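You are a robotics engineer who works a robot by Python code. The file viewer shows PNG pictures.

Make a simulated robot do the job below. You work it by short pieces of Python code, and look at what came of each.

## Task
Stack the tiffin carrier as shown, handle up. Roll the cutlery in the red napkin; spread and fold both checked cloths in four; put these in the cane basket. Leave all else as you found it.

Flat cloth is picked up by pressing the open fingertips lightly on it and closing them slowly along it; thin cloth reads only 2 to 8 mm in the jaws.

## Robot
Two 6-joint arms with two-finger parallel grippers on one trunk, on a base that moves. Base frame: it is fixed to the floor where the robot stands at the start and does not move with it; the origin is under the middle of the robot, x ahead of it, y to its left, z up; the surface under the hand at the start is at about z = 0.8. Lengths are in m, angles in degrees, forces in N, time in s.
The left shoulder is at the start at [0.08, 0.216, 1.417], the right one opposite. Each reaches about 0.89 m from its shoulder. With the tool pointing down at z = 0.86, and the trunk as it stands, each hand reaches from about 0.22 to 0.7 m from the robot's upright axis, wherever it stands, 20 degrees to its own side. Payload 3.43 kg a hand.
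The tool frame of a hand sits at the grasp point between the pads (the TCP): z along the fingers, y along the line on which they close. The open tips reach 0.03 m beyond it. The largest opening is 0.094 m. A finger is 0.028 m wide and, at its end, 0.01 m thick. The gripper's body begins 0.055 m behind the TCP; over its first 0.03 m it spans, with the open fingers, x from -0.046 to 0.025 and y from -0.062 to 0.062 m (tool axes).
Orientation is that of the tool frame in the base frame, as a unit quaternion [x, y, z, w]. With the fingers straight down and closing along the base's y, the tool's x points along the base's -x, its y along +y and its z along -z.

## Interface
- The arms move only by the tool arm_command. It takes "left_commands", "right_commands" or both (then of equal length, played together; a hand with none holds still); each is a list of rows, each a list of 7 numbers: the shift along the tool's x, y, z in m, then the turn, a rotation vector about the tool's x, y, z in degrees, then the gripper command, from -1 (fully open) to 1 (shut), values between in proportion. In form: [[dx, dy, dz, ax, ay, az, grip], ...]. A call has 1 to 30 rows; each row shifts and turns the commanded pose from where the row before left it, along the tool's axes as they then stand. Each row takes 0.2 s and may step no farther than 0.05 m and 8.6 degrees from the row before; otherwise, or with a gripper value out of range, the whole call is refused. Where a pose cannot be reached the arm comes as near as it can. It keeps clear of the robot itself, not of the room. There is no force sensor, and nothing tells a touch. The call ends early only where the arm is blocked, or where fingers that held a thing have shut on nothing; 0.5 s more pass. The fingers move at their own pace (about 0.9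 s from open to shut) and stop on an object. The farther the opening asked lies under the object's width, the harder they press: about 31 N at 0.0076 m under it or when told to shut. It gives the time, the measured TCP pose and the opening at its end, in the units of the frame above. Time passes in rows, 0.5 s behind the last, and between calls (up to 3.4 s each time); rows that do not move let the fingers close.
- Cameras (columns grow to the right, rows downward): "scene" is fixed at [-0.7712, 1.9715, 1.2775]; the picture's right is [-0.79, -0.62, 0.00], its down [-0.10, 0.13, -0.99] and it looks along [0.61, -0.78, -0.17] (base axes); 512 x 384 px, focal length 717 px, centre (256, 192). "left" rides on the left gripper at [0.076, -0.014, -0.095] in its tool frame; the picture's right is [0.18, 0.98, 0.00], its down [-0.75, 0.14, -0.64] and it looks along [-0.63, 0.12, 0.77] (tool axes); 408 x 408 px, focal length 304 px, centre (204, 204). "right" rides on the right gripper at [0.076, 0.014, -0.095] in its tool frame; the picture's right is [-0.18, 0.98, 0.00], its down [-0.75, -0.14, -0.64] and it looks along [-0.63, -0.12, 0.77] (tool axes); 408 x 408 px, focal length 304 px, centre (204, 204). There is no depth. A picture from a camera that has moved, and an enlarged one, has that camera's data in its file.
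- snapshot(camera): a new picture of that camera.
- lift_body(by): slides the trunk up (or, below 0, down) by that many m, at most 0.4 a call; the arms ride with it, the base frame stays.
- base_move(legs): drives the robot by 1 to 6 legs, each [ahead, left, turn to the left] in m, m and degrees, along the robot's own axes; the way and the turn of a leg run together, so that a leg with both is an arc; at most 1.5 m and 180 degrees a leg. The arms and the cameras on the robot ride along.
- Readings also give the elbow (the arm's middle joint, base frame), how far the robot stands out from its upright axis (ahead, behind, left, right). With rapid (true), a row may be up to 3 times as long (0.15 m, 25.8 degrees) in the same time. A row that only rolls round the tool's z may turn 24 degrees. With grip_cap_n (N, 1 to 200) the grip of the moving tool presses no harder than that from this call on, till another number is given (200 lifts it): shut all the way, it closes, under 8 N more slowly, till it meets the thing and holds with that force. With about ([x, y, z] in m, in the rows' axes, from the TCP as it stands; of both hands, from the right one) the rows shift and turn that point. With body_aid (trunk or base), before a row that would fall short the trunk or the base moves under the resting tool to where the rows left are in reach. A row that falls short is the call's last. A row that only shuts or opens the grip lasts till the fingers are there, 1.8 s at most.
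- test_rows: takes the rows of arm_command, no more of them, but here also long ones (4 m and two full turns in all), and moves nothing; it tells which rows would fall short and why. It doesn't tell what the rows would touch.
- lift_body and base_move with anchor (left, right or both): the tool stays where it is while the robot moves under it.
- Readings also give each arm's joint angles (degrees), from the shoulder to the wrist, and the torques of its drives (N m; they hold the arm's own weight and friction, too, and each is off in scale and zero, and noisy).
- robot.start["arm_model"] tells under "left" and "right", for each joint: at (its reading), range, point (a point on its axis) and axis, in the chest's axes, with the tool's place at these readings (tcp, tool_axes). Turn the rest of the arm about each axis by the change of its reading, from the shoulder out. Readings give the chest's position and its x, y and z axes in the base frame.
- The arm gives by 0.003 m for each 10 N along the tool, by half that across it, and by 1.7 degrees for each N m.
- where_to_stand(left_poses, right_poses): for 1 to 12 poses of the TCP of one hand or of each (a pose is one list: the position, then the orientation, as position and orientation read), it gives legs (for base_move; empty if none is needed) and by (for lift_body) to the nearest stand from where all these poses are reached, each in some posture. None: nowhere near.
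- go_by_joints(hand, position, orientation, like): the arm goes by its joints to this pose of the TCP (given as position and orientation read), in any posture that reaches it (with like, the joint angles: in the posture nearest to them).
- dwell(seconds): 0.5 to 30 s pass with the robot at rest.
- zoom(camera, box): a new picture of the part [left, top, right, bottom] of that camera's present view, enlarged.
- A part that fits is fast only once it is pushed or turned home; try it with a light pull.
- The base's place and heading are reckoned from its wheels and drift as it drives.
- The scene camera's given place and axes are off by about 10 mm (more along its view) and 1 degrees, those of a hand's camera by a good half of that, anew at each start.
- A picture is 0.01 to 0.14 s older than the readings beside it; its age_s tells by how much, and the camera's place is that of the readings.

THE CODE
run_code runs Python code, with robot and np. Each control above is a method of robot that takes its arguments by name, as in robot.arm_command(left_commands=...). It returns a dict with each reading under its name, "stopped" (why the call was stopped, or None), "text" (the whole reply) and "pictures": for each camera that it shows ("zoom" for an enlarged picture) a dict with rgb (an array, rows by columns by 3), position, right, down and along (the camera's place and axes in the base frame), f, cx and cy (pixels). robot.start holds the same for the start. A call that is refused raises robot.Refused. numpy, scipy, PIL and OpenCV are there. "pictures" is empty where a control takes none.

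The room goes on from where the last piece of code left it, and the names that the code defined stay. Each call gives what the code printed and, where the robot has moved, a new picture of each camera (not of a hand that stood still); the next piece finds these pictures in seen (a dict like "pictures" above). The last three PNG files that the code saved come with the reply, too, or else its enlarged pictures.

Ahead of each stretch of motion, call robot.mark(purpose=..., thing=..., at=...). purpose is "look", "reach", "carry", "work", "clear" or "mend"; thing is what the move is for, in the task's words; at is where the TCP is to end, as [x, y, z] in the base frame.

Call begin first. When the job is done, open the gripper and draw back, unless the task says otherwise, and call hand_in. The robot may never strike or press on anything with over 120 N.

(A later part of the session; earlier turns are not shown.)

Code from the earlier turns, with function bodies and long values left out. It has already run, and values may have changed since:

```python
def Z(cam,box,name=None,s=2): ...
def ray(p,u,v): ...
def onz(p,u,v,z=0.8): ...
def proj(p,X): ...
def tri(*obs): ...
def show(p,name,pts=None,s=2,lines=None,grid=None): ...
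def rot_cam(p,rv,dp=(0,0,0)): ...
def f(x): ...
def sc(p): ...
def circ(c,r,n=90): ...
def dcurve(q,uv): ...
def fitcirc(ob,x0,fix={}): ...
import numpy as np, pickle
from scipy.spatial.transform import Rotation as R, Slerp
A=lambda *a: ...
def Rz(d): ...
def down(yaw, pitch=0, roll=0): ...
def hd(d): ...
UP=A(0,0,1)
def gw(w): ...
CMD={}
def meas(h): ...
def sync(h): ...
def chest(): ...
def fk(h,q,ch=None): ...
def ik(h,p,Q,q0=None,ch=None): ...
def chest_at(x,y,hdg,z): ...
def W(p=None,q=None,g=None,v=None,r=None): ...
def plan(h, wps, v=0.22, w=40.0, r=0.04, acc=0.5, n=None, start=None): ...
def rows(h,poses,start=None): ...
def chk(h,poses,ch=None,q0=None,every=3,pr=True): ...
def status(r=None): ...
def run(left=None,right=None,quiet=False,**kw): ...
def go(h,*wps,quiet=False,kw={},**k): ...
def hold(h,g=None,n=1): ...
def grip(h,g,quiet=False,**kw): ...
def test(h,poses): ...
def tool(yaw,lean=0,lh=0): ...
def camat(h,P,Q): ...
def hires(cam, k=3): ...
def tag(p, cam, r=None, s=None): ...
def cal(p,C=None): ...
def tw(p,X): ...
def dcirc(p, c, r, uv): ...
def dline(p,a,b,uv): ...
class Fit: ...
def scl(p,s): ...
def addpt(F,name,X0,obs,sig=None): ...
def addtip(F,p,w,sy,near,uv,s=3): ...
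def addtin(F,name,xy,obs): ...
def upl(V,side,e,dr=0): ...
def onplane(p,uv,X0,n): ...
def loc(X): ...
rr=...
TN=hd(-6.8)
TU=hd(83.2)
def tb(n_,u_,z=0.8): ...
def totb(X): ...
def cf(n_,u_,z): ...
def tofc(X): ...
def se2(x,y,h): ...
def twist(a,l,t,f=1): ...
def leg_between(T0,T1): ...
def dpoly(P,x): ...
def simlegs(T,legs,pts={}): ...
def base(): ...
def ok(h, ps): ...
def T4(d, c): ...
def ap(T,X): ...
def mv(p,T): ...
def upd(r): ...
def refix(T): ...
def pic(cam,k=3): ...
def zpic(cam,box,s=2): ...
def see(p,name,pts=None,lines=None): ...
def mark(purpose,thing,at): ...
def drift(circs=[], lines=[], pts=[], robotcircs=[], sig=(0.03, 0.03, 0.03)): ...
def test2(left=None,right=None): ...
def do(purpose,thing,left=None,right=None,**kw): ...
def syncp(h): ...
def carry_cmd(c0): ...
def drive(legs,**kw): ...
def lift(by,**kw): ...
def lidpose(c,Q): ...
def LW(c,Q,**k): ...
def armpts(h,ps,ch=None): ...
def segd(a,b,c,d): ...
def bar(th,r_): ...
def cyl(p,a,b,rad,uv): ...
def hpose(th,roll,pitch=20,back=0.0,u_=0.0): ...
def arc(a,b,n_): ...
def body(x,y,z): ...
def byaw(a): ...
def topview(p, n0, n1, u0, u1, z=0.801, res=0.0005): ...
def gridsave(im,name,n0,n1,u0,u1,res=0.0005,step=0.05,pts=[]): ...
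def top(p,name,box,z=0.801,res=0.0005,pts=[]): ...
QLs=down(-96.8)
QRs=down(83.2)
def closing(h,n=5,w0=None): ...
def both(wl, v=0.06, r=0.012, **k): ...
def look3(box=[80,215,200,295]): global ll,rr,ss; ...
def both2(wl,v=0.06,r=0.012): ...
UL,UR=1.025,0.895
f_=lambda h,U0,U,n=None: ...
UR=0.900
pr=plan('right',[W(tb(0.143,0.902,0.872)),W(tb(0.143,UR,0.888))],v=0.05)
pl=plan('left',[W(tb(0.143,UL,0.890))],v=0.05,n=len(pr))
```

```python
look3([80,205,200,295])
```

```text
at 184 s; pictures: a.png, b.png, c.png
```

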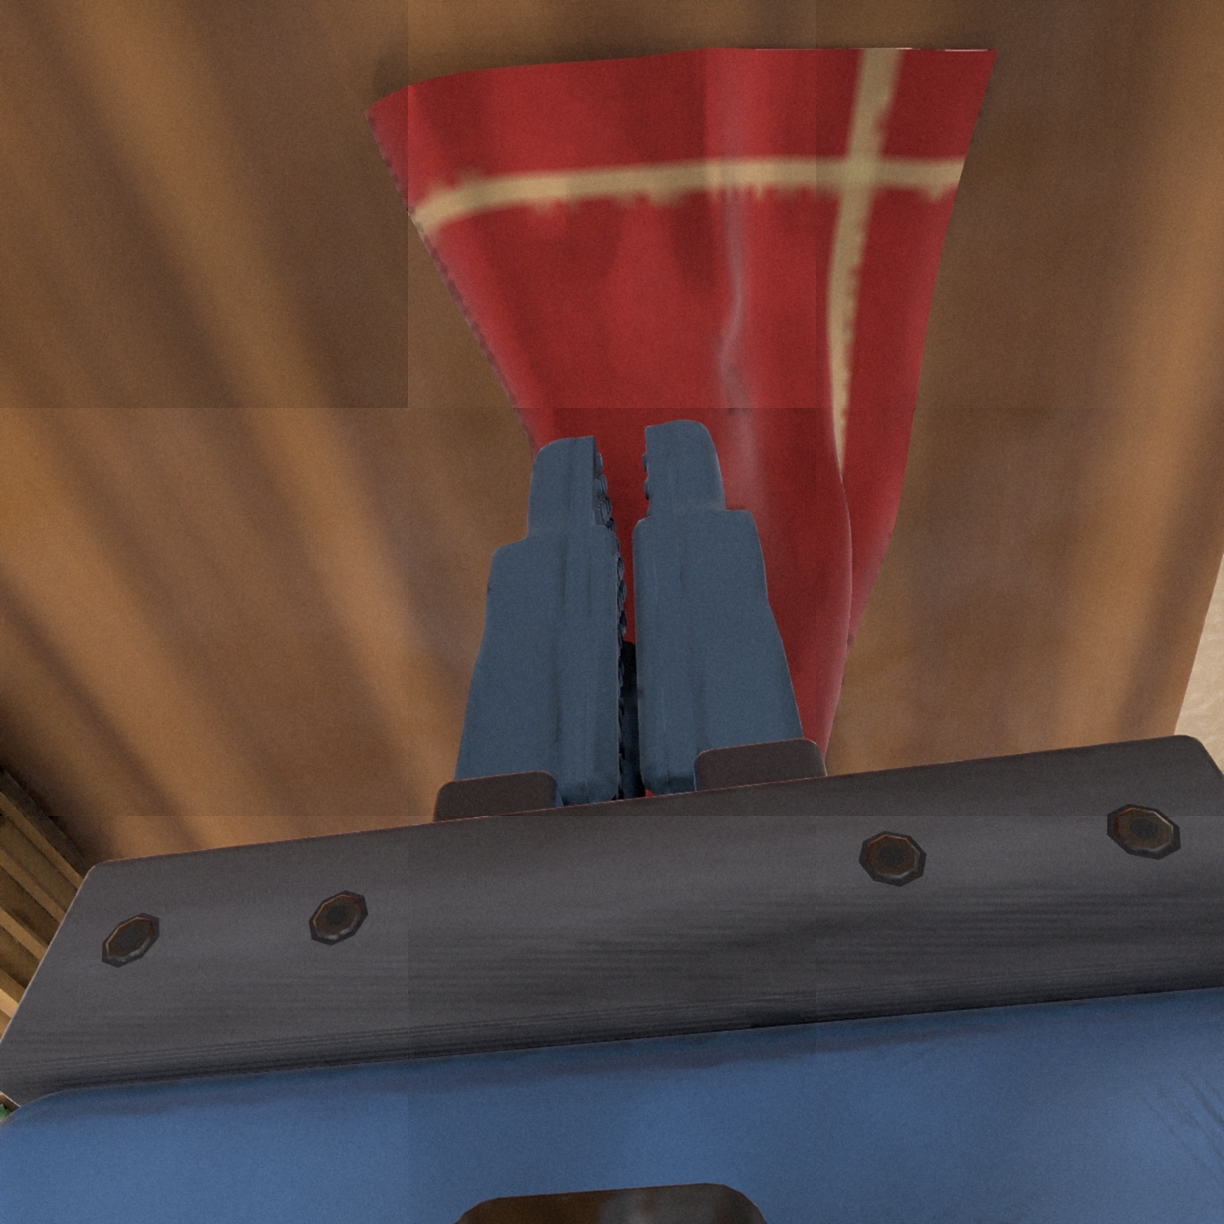

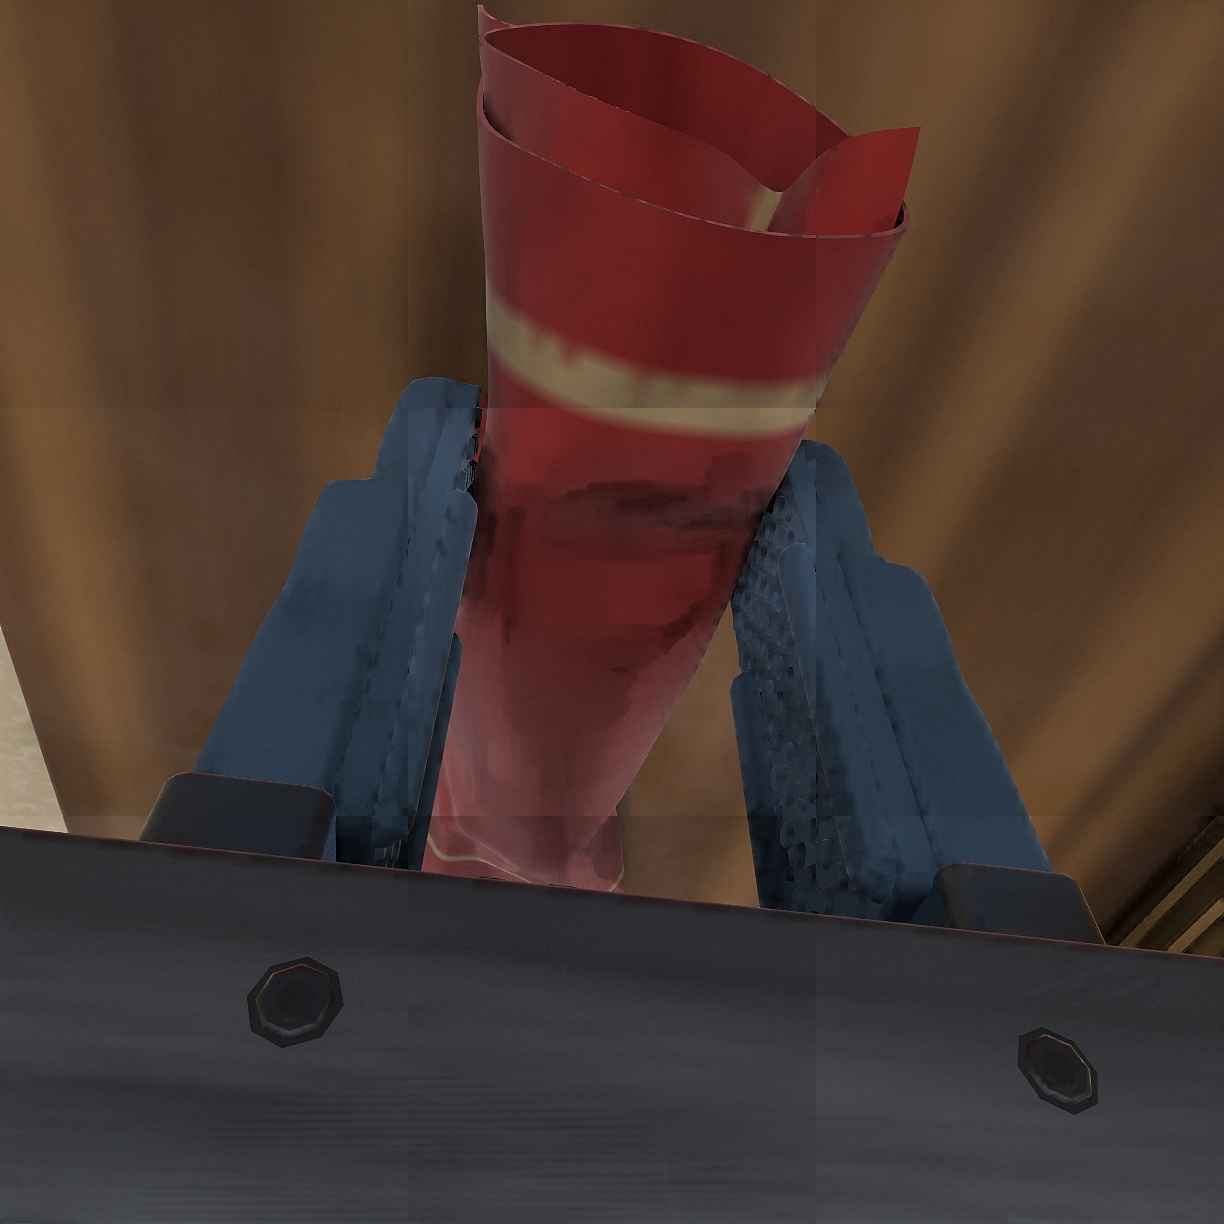

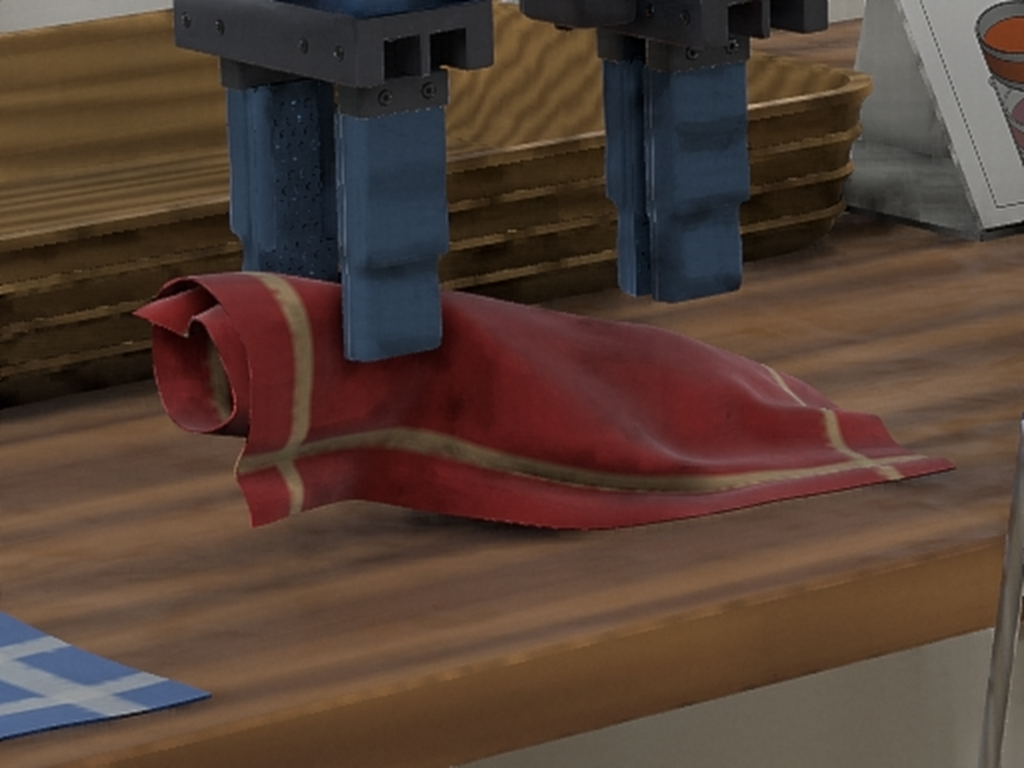

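```python
CMD['left'][1]=QLs;CMD['right'][1]=QRs
Qn=down(83.2,20);dn_=Qn.apply([0,0,1]);tip=tb(0.142,0.947,0.812)
pr=plan('right',[W(tip-0.088*dn_,Qn,g=gw(0.062),r=0.008,v=0.05),W(tip-0.03*dn_,v=0.07)],v=0.07,w=100)
print(len(pr));do('mend','napkin roll',right=pr)
run(right=hold('right',1.0),grip_cap_n=20);look3([80,205,200,295])
```

```text
9
t=186.4 stopped=None base=[0.1765, 0.7189, -6.18] chest z=1.457
 left p=[0.5903 0.7879 0.889 ] w=0.0415 off(mm)=[ 0.1  0.  -0.1] rot 0.0 q=[-17.9, -2.5, 0.0, 99.3, 0.0, -96.7, -72.9] tq=[0.31, 7.2, -0.09, 7.35, 0.09, 0.12, 0.02]
 right p=[0.5785 0.7005 0.8399] w=0.0615 off(mm)=[ 0.1  0.3 -0.3] rot 0.4 q=[-27.7, 2.0, 0.0, 83.2, 18.0, -76.1, -64.1] tq=[-0.57, 9.37, -1.08, 7.61, 0.17, 0.19, -0.15]
t=188.6 stopped=None base=[0.1765, 0.7189, -6.18] chest z=1.457
 left p=[0.59   0.788  0.8889] w=0.0411 off(mm)=[-0.2  0.1 -0.2] rot 0.1 q=[-17.9, -2.6, 0.0, 99.3, 0.0, -96.7, -72.8] tq=[0.03, 7.57, -0.05, 7.63, 0.08, 0.23, 0.01]
 right p=[0.5782 0.6999 0.8399] w=0.0133 off(mm)=[-0.2 -0.3 -0.3] rot 0.6 q=[-27.6, 1.9, 0.0, 83.2, 18.1, -76.2, -64.1] tq=[0.21, 10.05, -0.25, 6.73, 0.32, 0.23, -0.13]
at 189 s; pictures: scene, right, a.png, b.png, c.png
```

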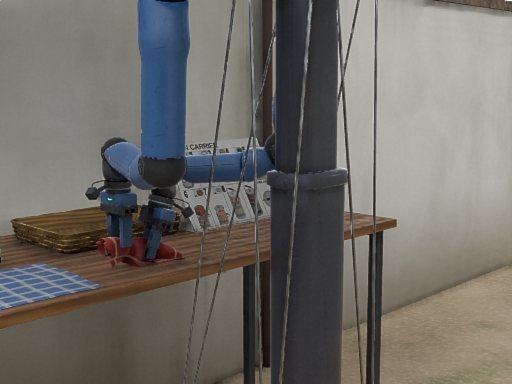

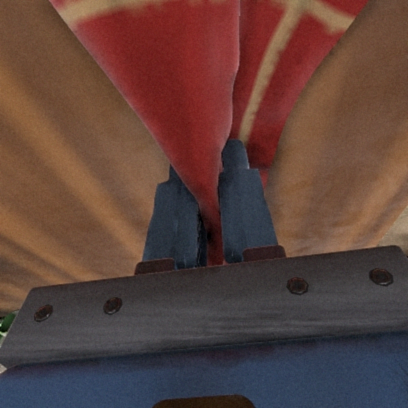

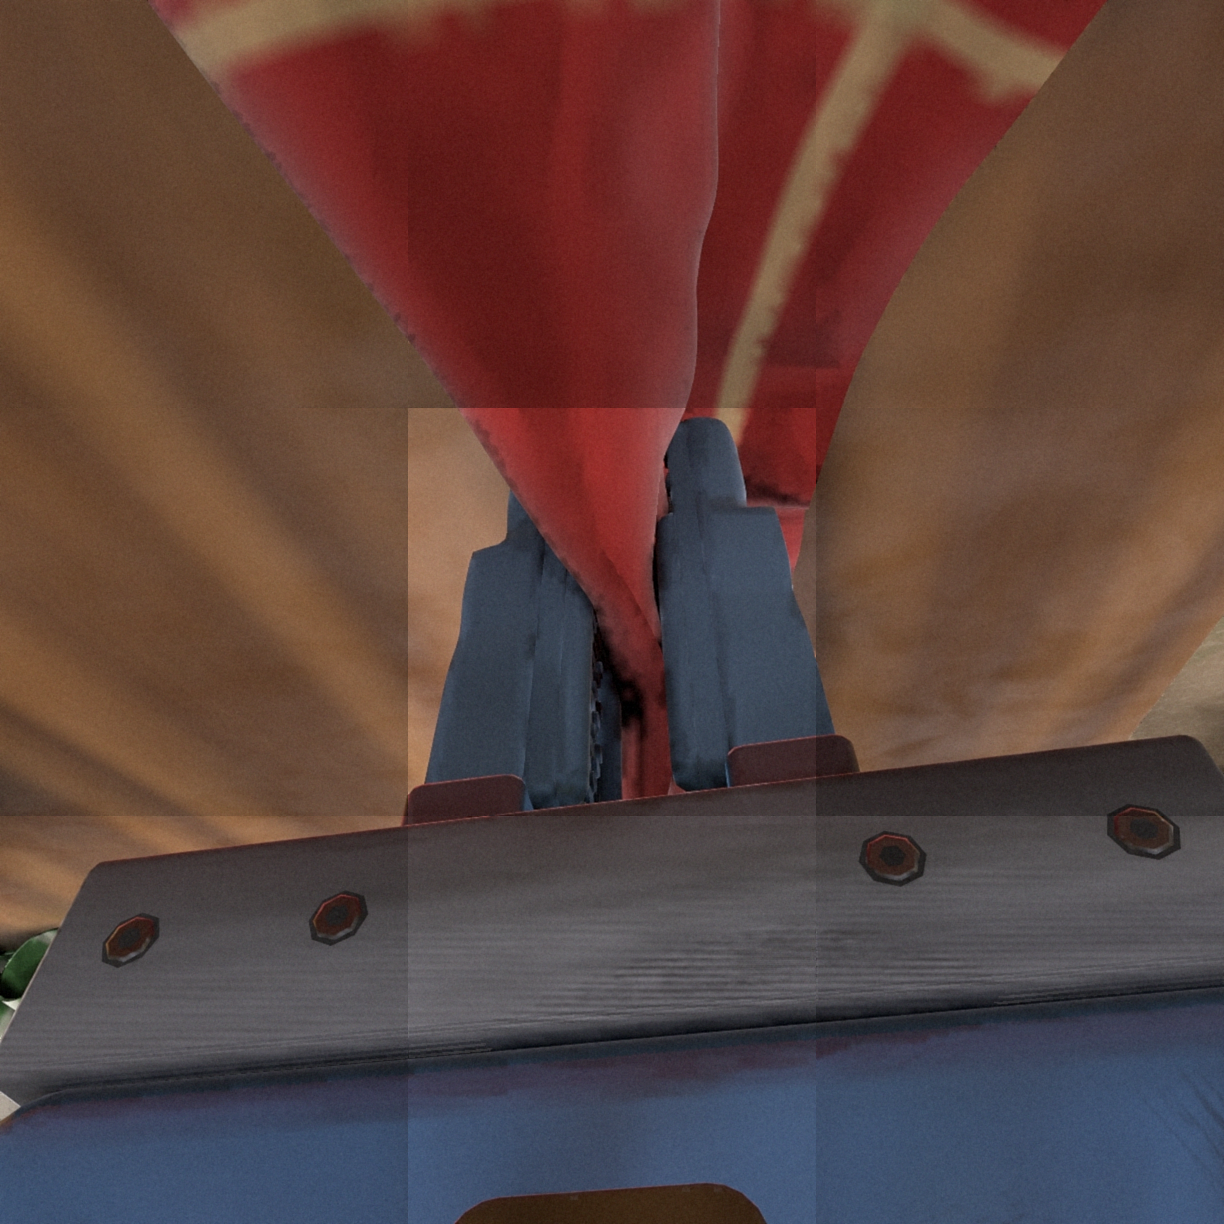

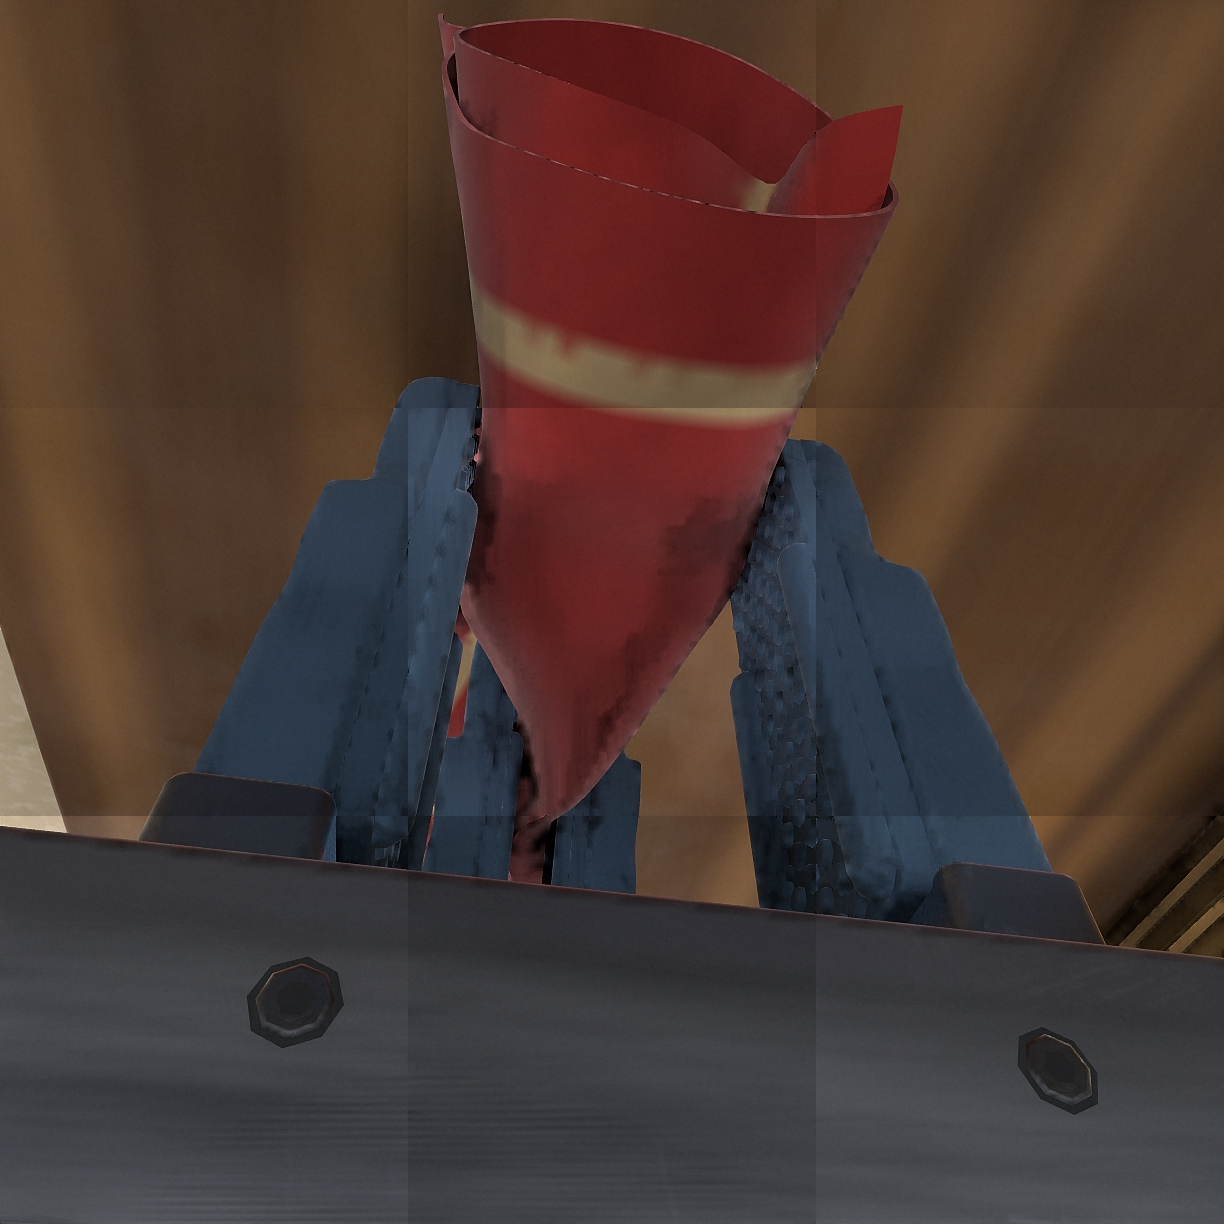

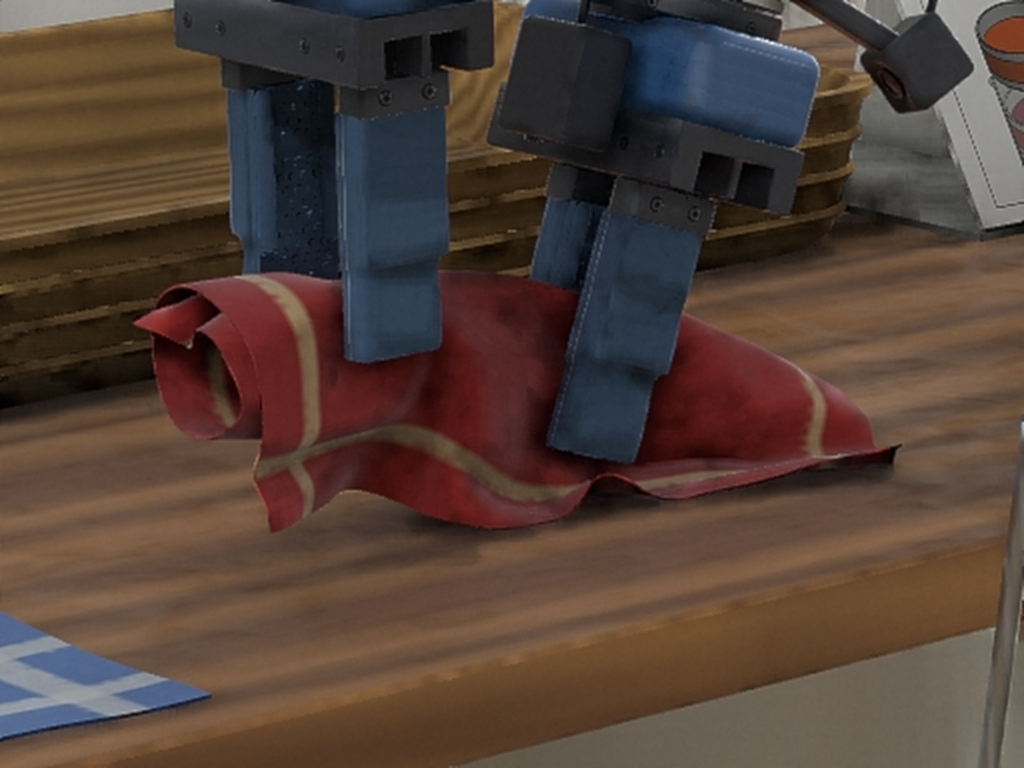

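```python
def rigid(piv,rv,shift,n,start=None):
    out={}
    for h in ('left','right'):
        p,q,g=(start or CMD)[h];out[h]=[]
        for k in range(1,n+1):
            f_=k/n;f_=0.4*f_+0.6*(3*f_*f_-2*f_**3);M=R.from_rotvec(A(rv)*f_)
            out[h].append((piv+M.apply(p-piv)+A(shift)*f_,M*q,g))
    return out
rv=(QRs*Qn.inv()).as_rotvec()
o=rigid(tb(0.143,1.025,0.868),rv,UP*0.003,8)
do('work','napkin roll',left=o['left'],right=o['right']);look3([80,195,200,295])
```

```text
t=190.6 stopped=None base=[0.1765, 0.7189, -6.18] chest z=1.457
 left p=[0.5912 0.7956 0.8909] w=0.0415 off(mm)=[0.1 0.5 0.2] rot 0.2 q=[-4.8, -4.8, 0.0, 99.8, 19.8, -93.2, -84.4] tq=[-0.14, 7.25, -0.2, 7.71, 0.89, 0.48, 0.03]
 right p=[0.5784 0.6961 0.8747] w=0.0122 off(mm)=[ 0.5  0.1 -0.4] rot 0.9 q=[-36.0, 6.9, 0.0, 85.7, 0.0, -93.0, -52.4] tq=[-0.14, 11.9, -0.97, 7.62, 0.32, 0.29, -0.22]
at 191 s; pictures: scene, right, left, a.png, b.png, c.png
```

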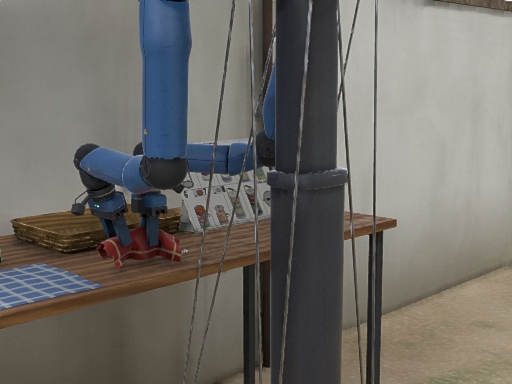

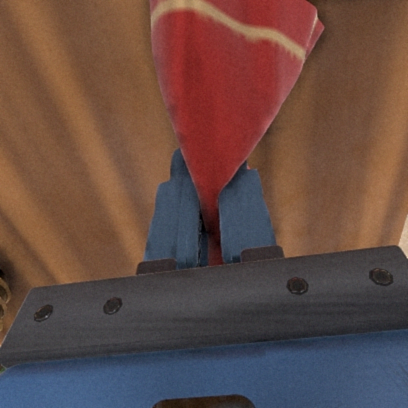

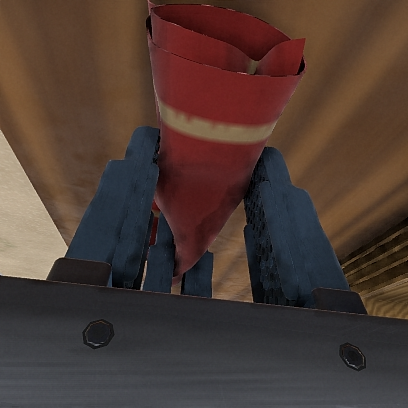

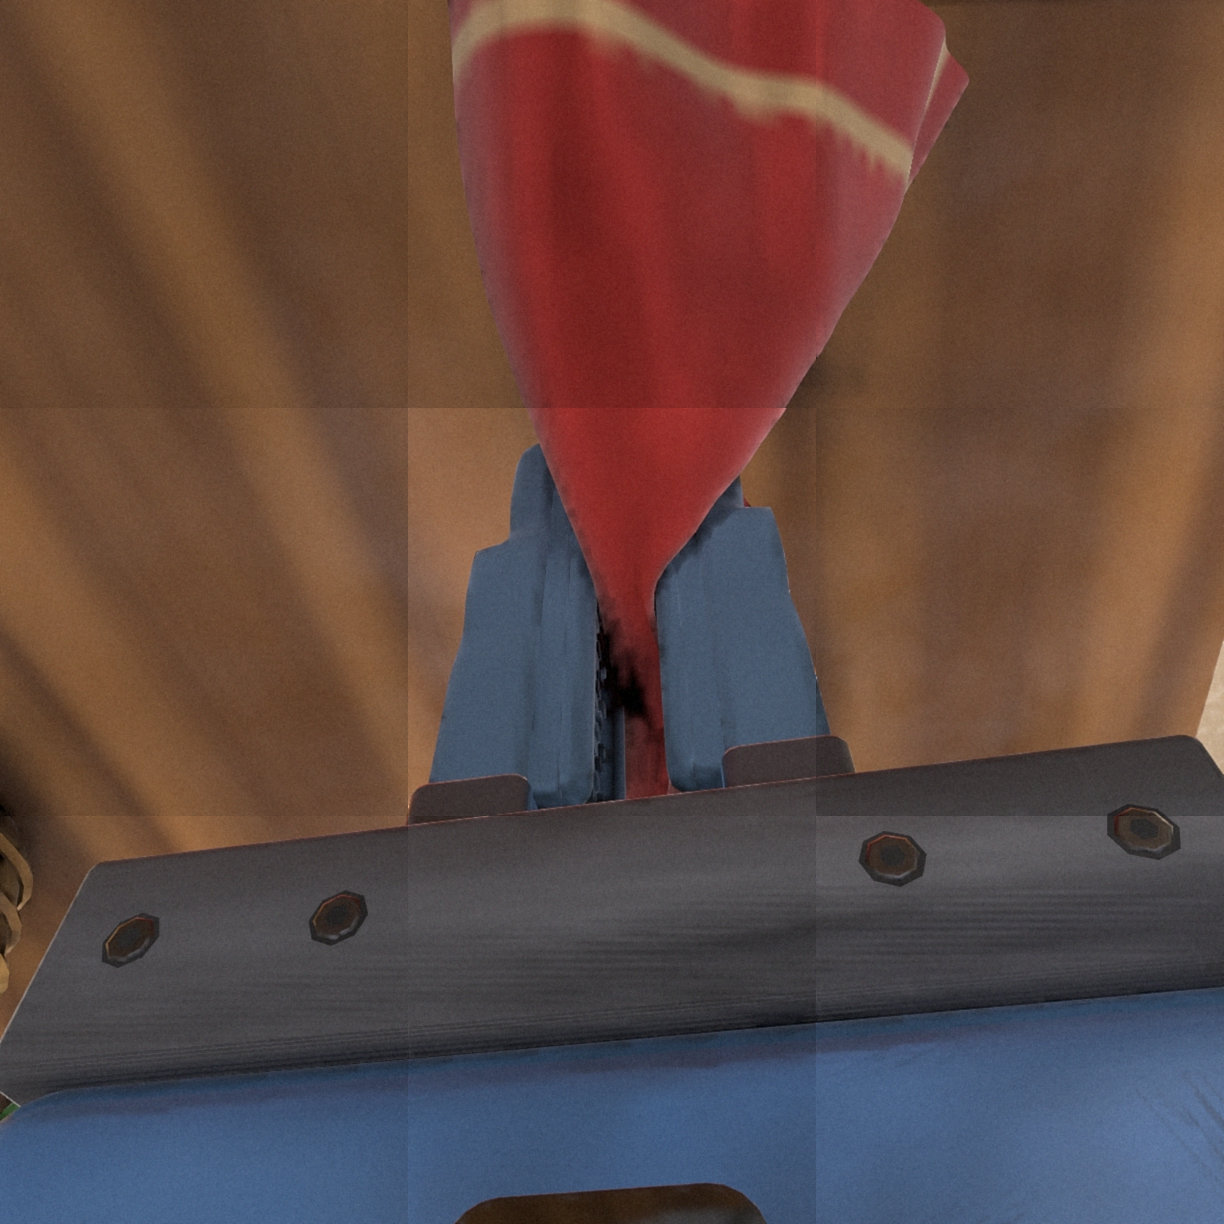

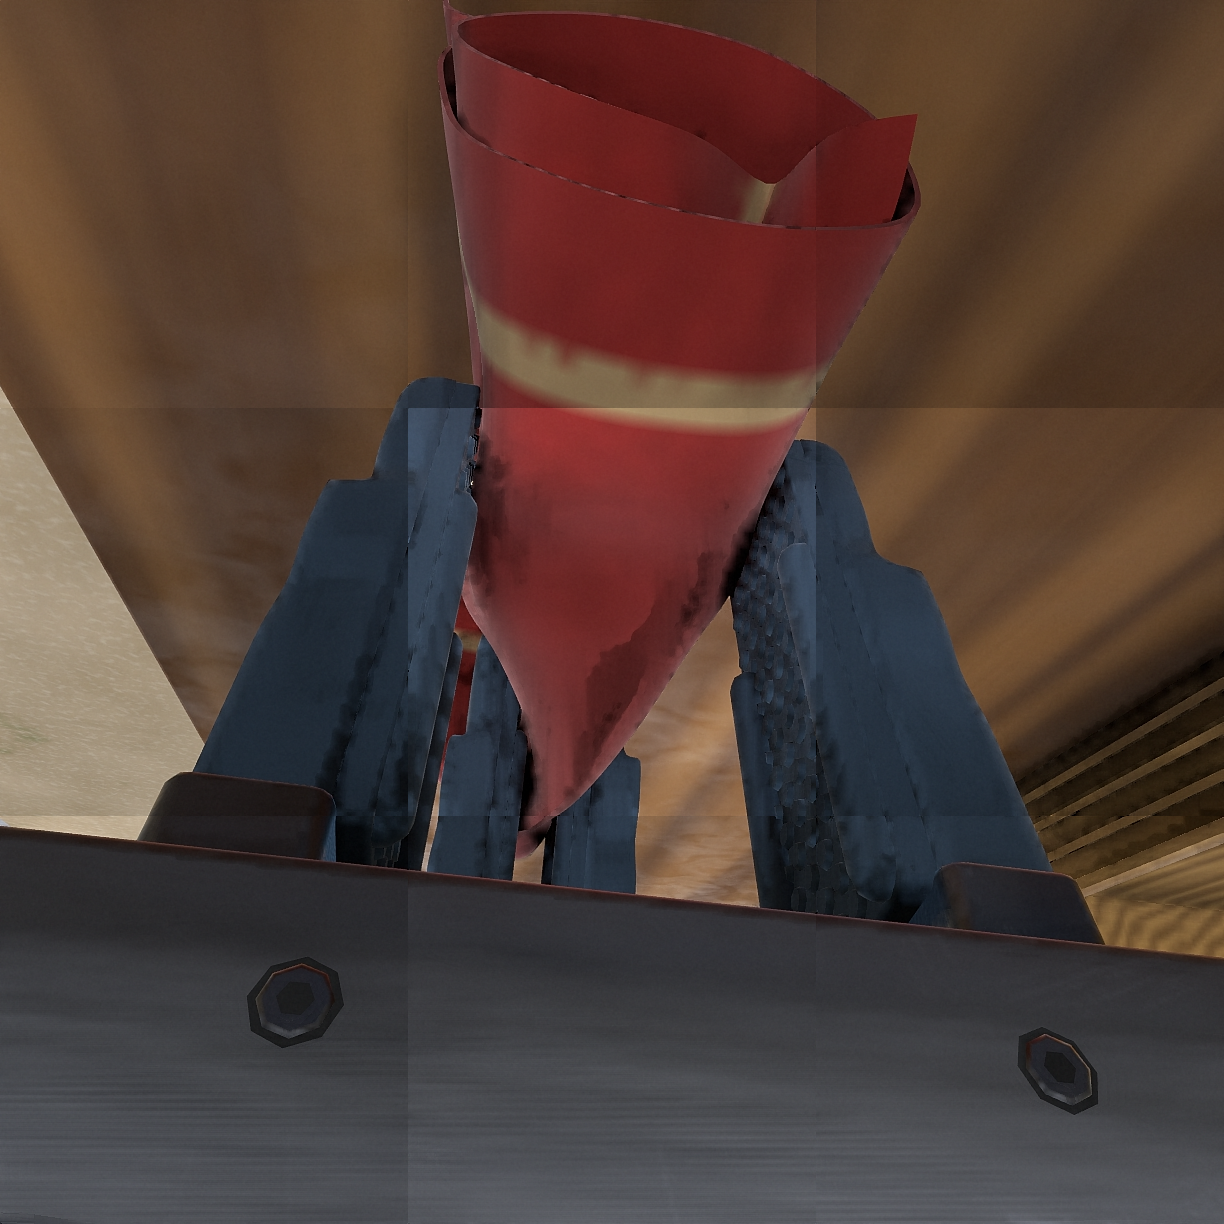

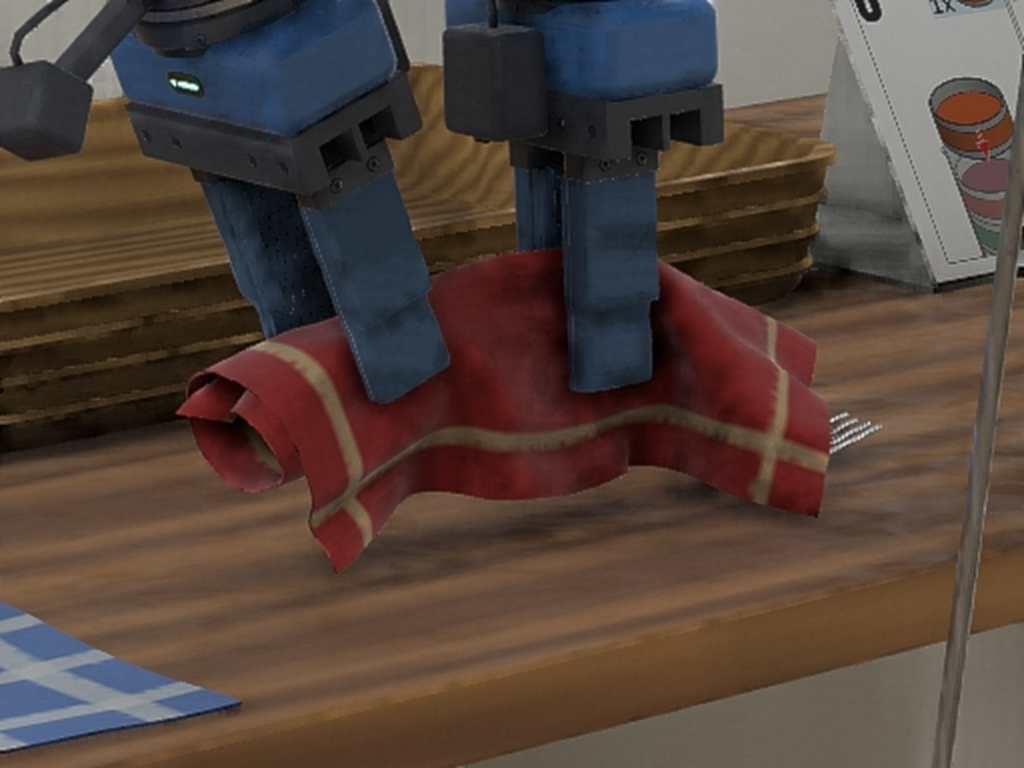

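```python
z1=zpic('scene',[150,228,200,266]);see(z1,'c.png')
z2=zpic('scene',[95,232,145,270]);see(z2,'b.png')
for n_ in (0.13,0.145,0.16): print(n_,[totb(onplane(cal(ss),uv,tb(n_,0),TN)).round(3) for uv in [(882,426),(848,413),(815,350),(818,515),(335,572),(240,490),(180,412),(630,465),(520,498)]])
```

```text
0.13 [array([0.13 , 0.817, 0.81 ]), array([0.13 , 0.833, 0.817]), array([0.13 , 0.847, 0.843]), array([0.13 , 0.847, 0.783]), array([0.13 , 1.049, 0.801]), array([0.13 , 1.084, 0.835]), array([0.13 , 1.105, 0.864]), array([0.13 , 0.929, 0.816]), array([0.13 , 0.975, 0.813])]
0.145 [array([0.145, 0.805, 0.805]), array([0.145, 0.821, 0.813]), array([0.145, 0.835, 0.838]), array([0.145, 0.835, 0.778]), array([0.145, 1.039, 0.797]), array([0.145, 1.074, 0.831]), array([0.145, 1.096, 0.86 ]), array([0.145, 0.918, 0.811]), array([0.145, 0.964, 0.808])]
0.16 [array([0.16 , 0.793, 0.801]), array([0.16 , 0.808, 0.808]), array([0.16 , 0.823, 0.834]), array([0.16 , 0.823, 0.773]), array([0.16 , 1.029, 0.792]), array([0.16 , 1.065, 0.826]), array([0.16 , 1.086, 0.856]), array([0.16 , 0.906, 0.806]), array([0.16 , 0.953, 0.803])]
at 191 s; pictures: c.png, b.png
```

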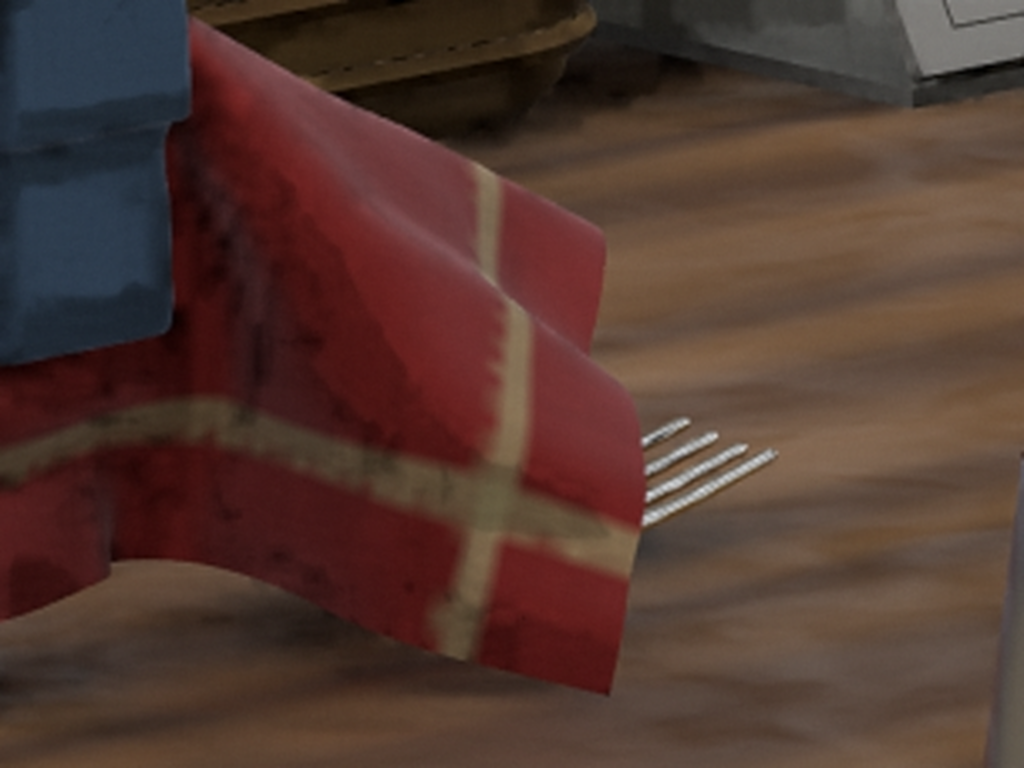

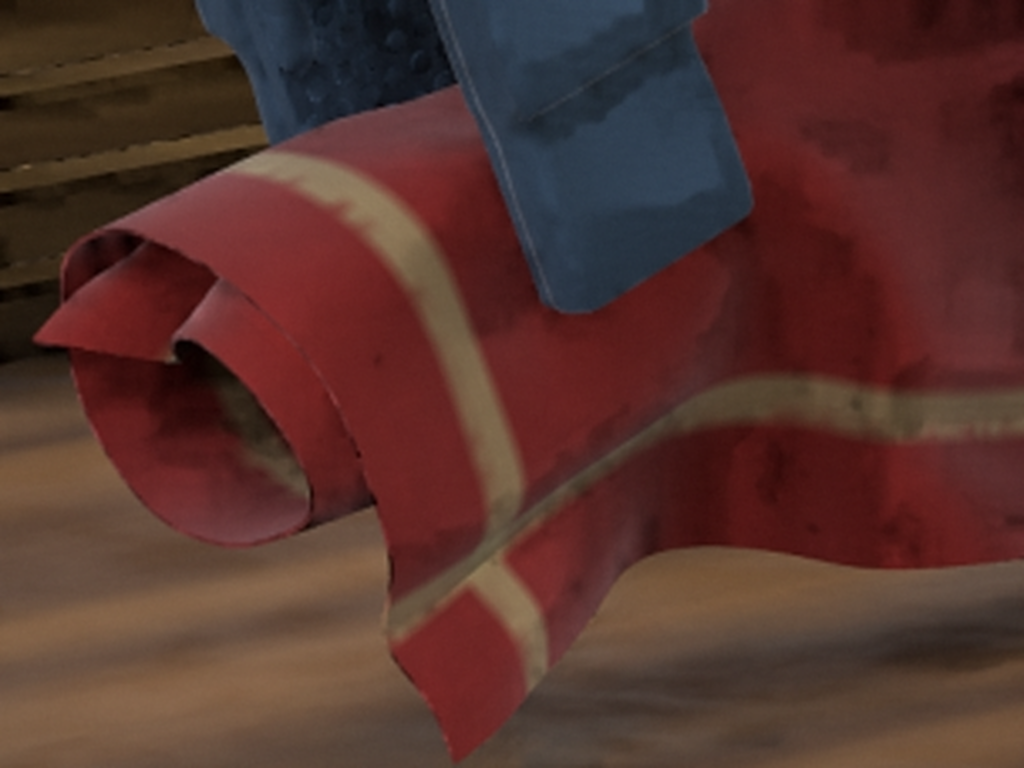

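```python
print([totb(CMD[h][0]+0.03*CMD[h][1].apply([0,0,1])) for h in ('left','right')])
piv=tb(0.13,0.98,0.85);S0={h:list(CMD[h]) for h in CMD}
keys=A([[0,0,0,0,0],[25,0,0.002,0,0],[26,-0.02,-0.014,0,0],[18,-0.048,-0.028,0.4,0],[0,-0.066,-0.040,1,0]]);kt=A(0,5,8,12,17)
from scipy.interpolate import PchipInterpolator
ip=PchipInterpolator(kt,keys);o={'left':[],'right':[]}
for k in range(1,18):
    a,dn,dz,fl,_=ip(k);M=R.from_rotvec(-TU*np.radians(a))
    for h in o:
        p,q,g=S0[h];o[h].append((piv+M.apply(p-piv)+dn*TN+UP*(dz-(0.011*fl if h=='left' else 0)),M*q,g))
print('wrist',totb(o['right'][5][0]-0.205*o['right'][5][1].apply([0,0,1])))
print(test2(left=o['left'],right=o['right']))
do('work','napkin roll',left=o['left'][:9],right=o['right'][:9]);look3([80,195,200,295])
```

```text
[array([0.1434, 1.0222, 0.8626]), array([0.142 , 0.9326, 0.8451])]
wrist [0.0381 0.9326 1.0616]
True
t=193.4 stopped=None base=[0.1765, 0.7189, -6.18] chest z=1.457
 left p=[0.5453 0.8008 0.874 ] w=0.0411 off(mm)=[-0.1  0.3 -0. ] rot 0.2 q=[-7.4, -24.3, 0.0, 109.5, 19.9, -59.2, -94.2] tq=[-0.03, 1.46, -0.1, 7.66, 0.53, 0.74, 0.05]
 right p=[0.5396 0.701  0.8596] w=0.0122 off(mm)=[ 0.6  0.3 -0.1] rot 0.7 q=[-50.2, -7.1, 0.0, 95.2, -20.1, -73.2, -35.2] tq=[0.4, 7.25, -0.9, 7.11, -0.31, 0.27, -0.11]
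at 193 s; pictures: scene, right, left, a.png, b.png, c.png
```

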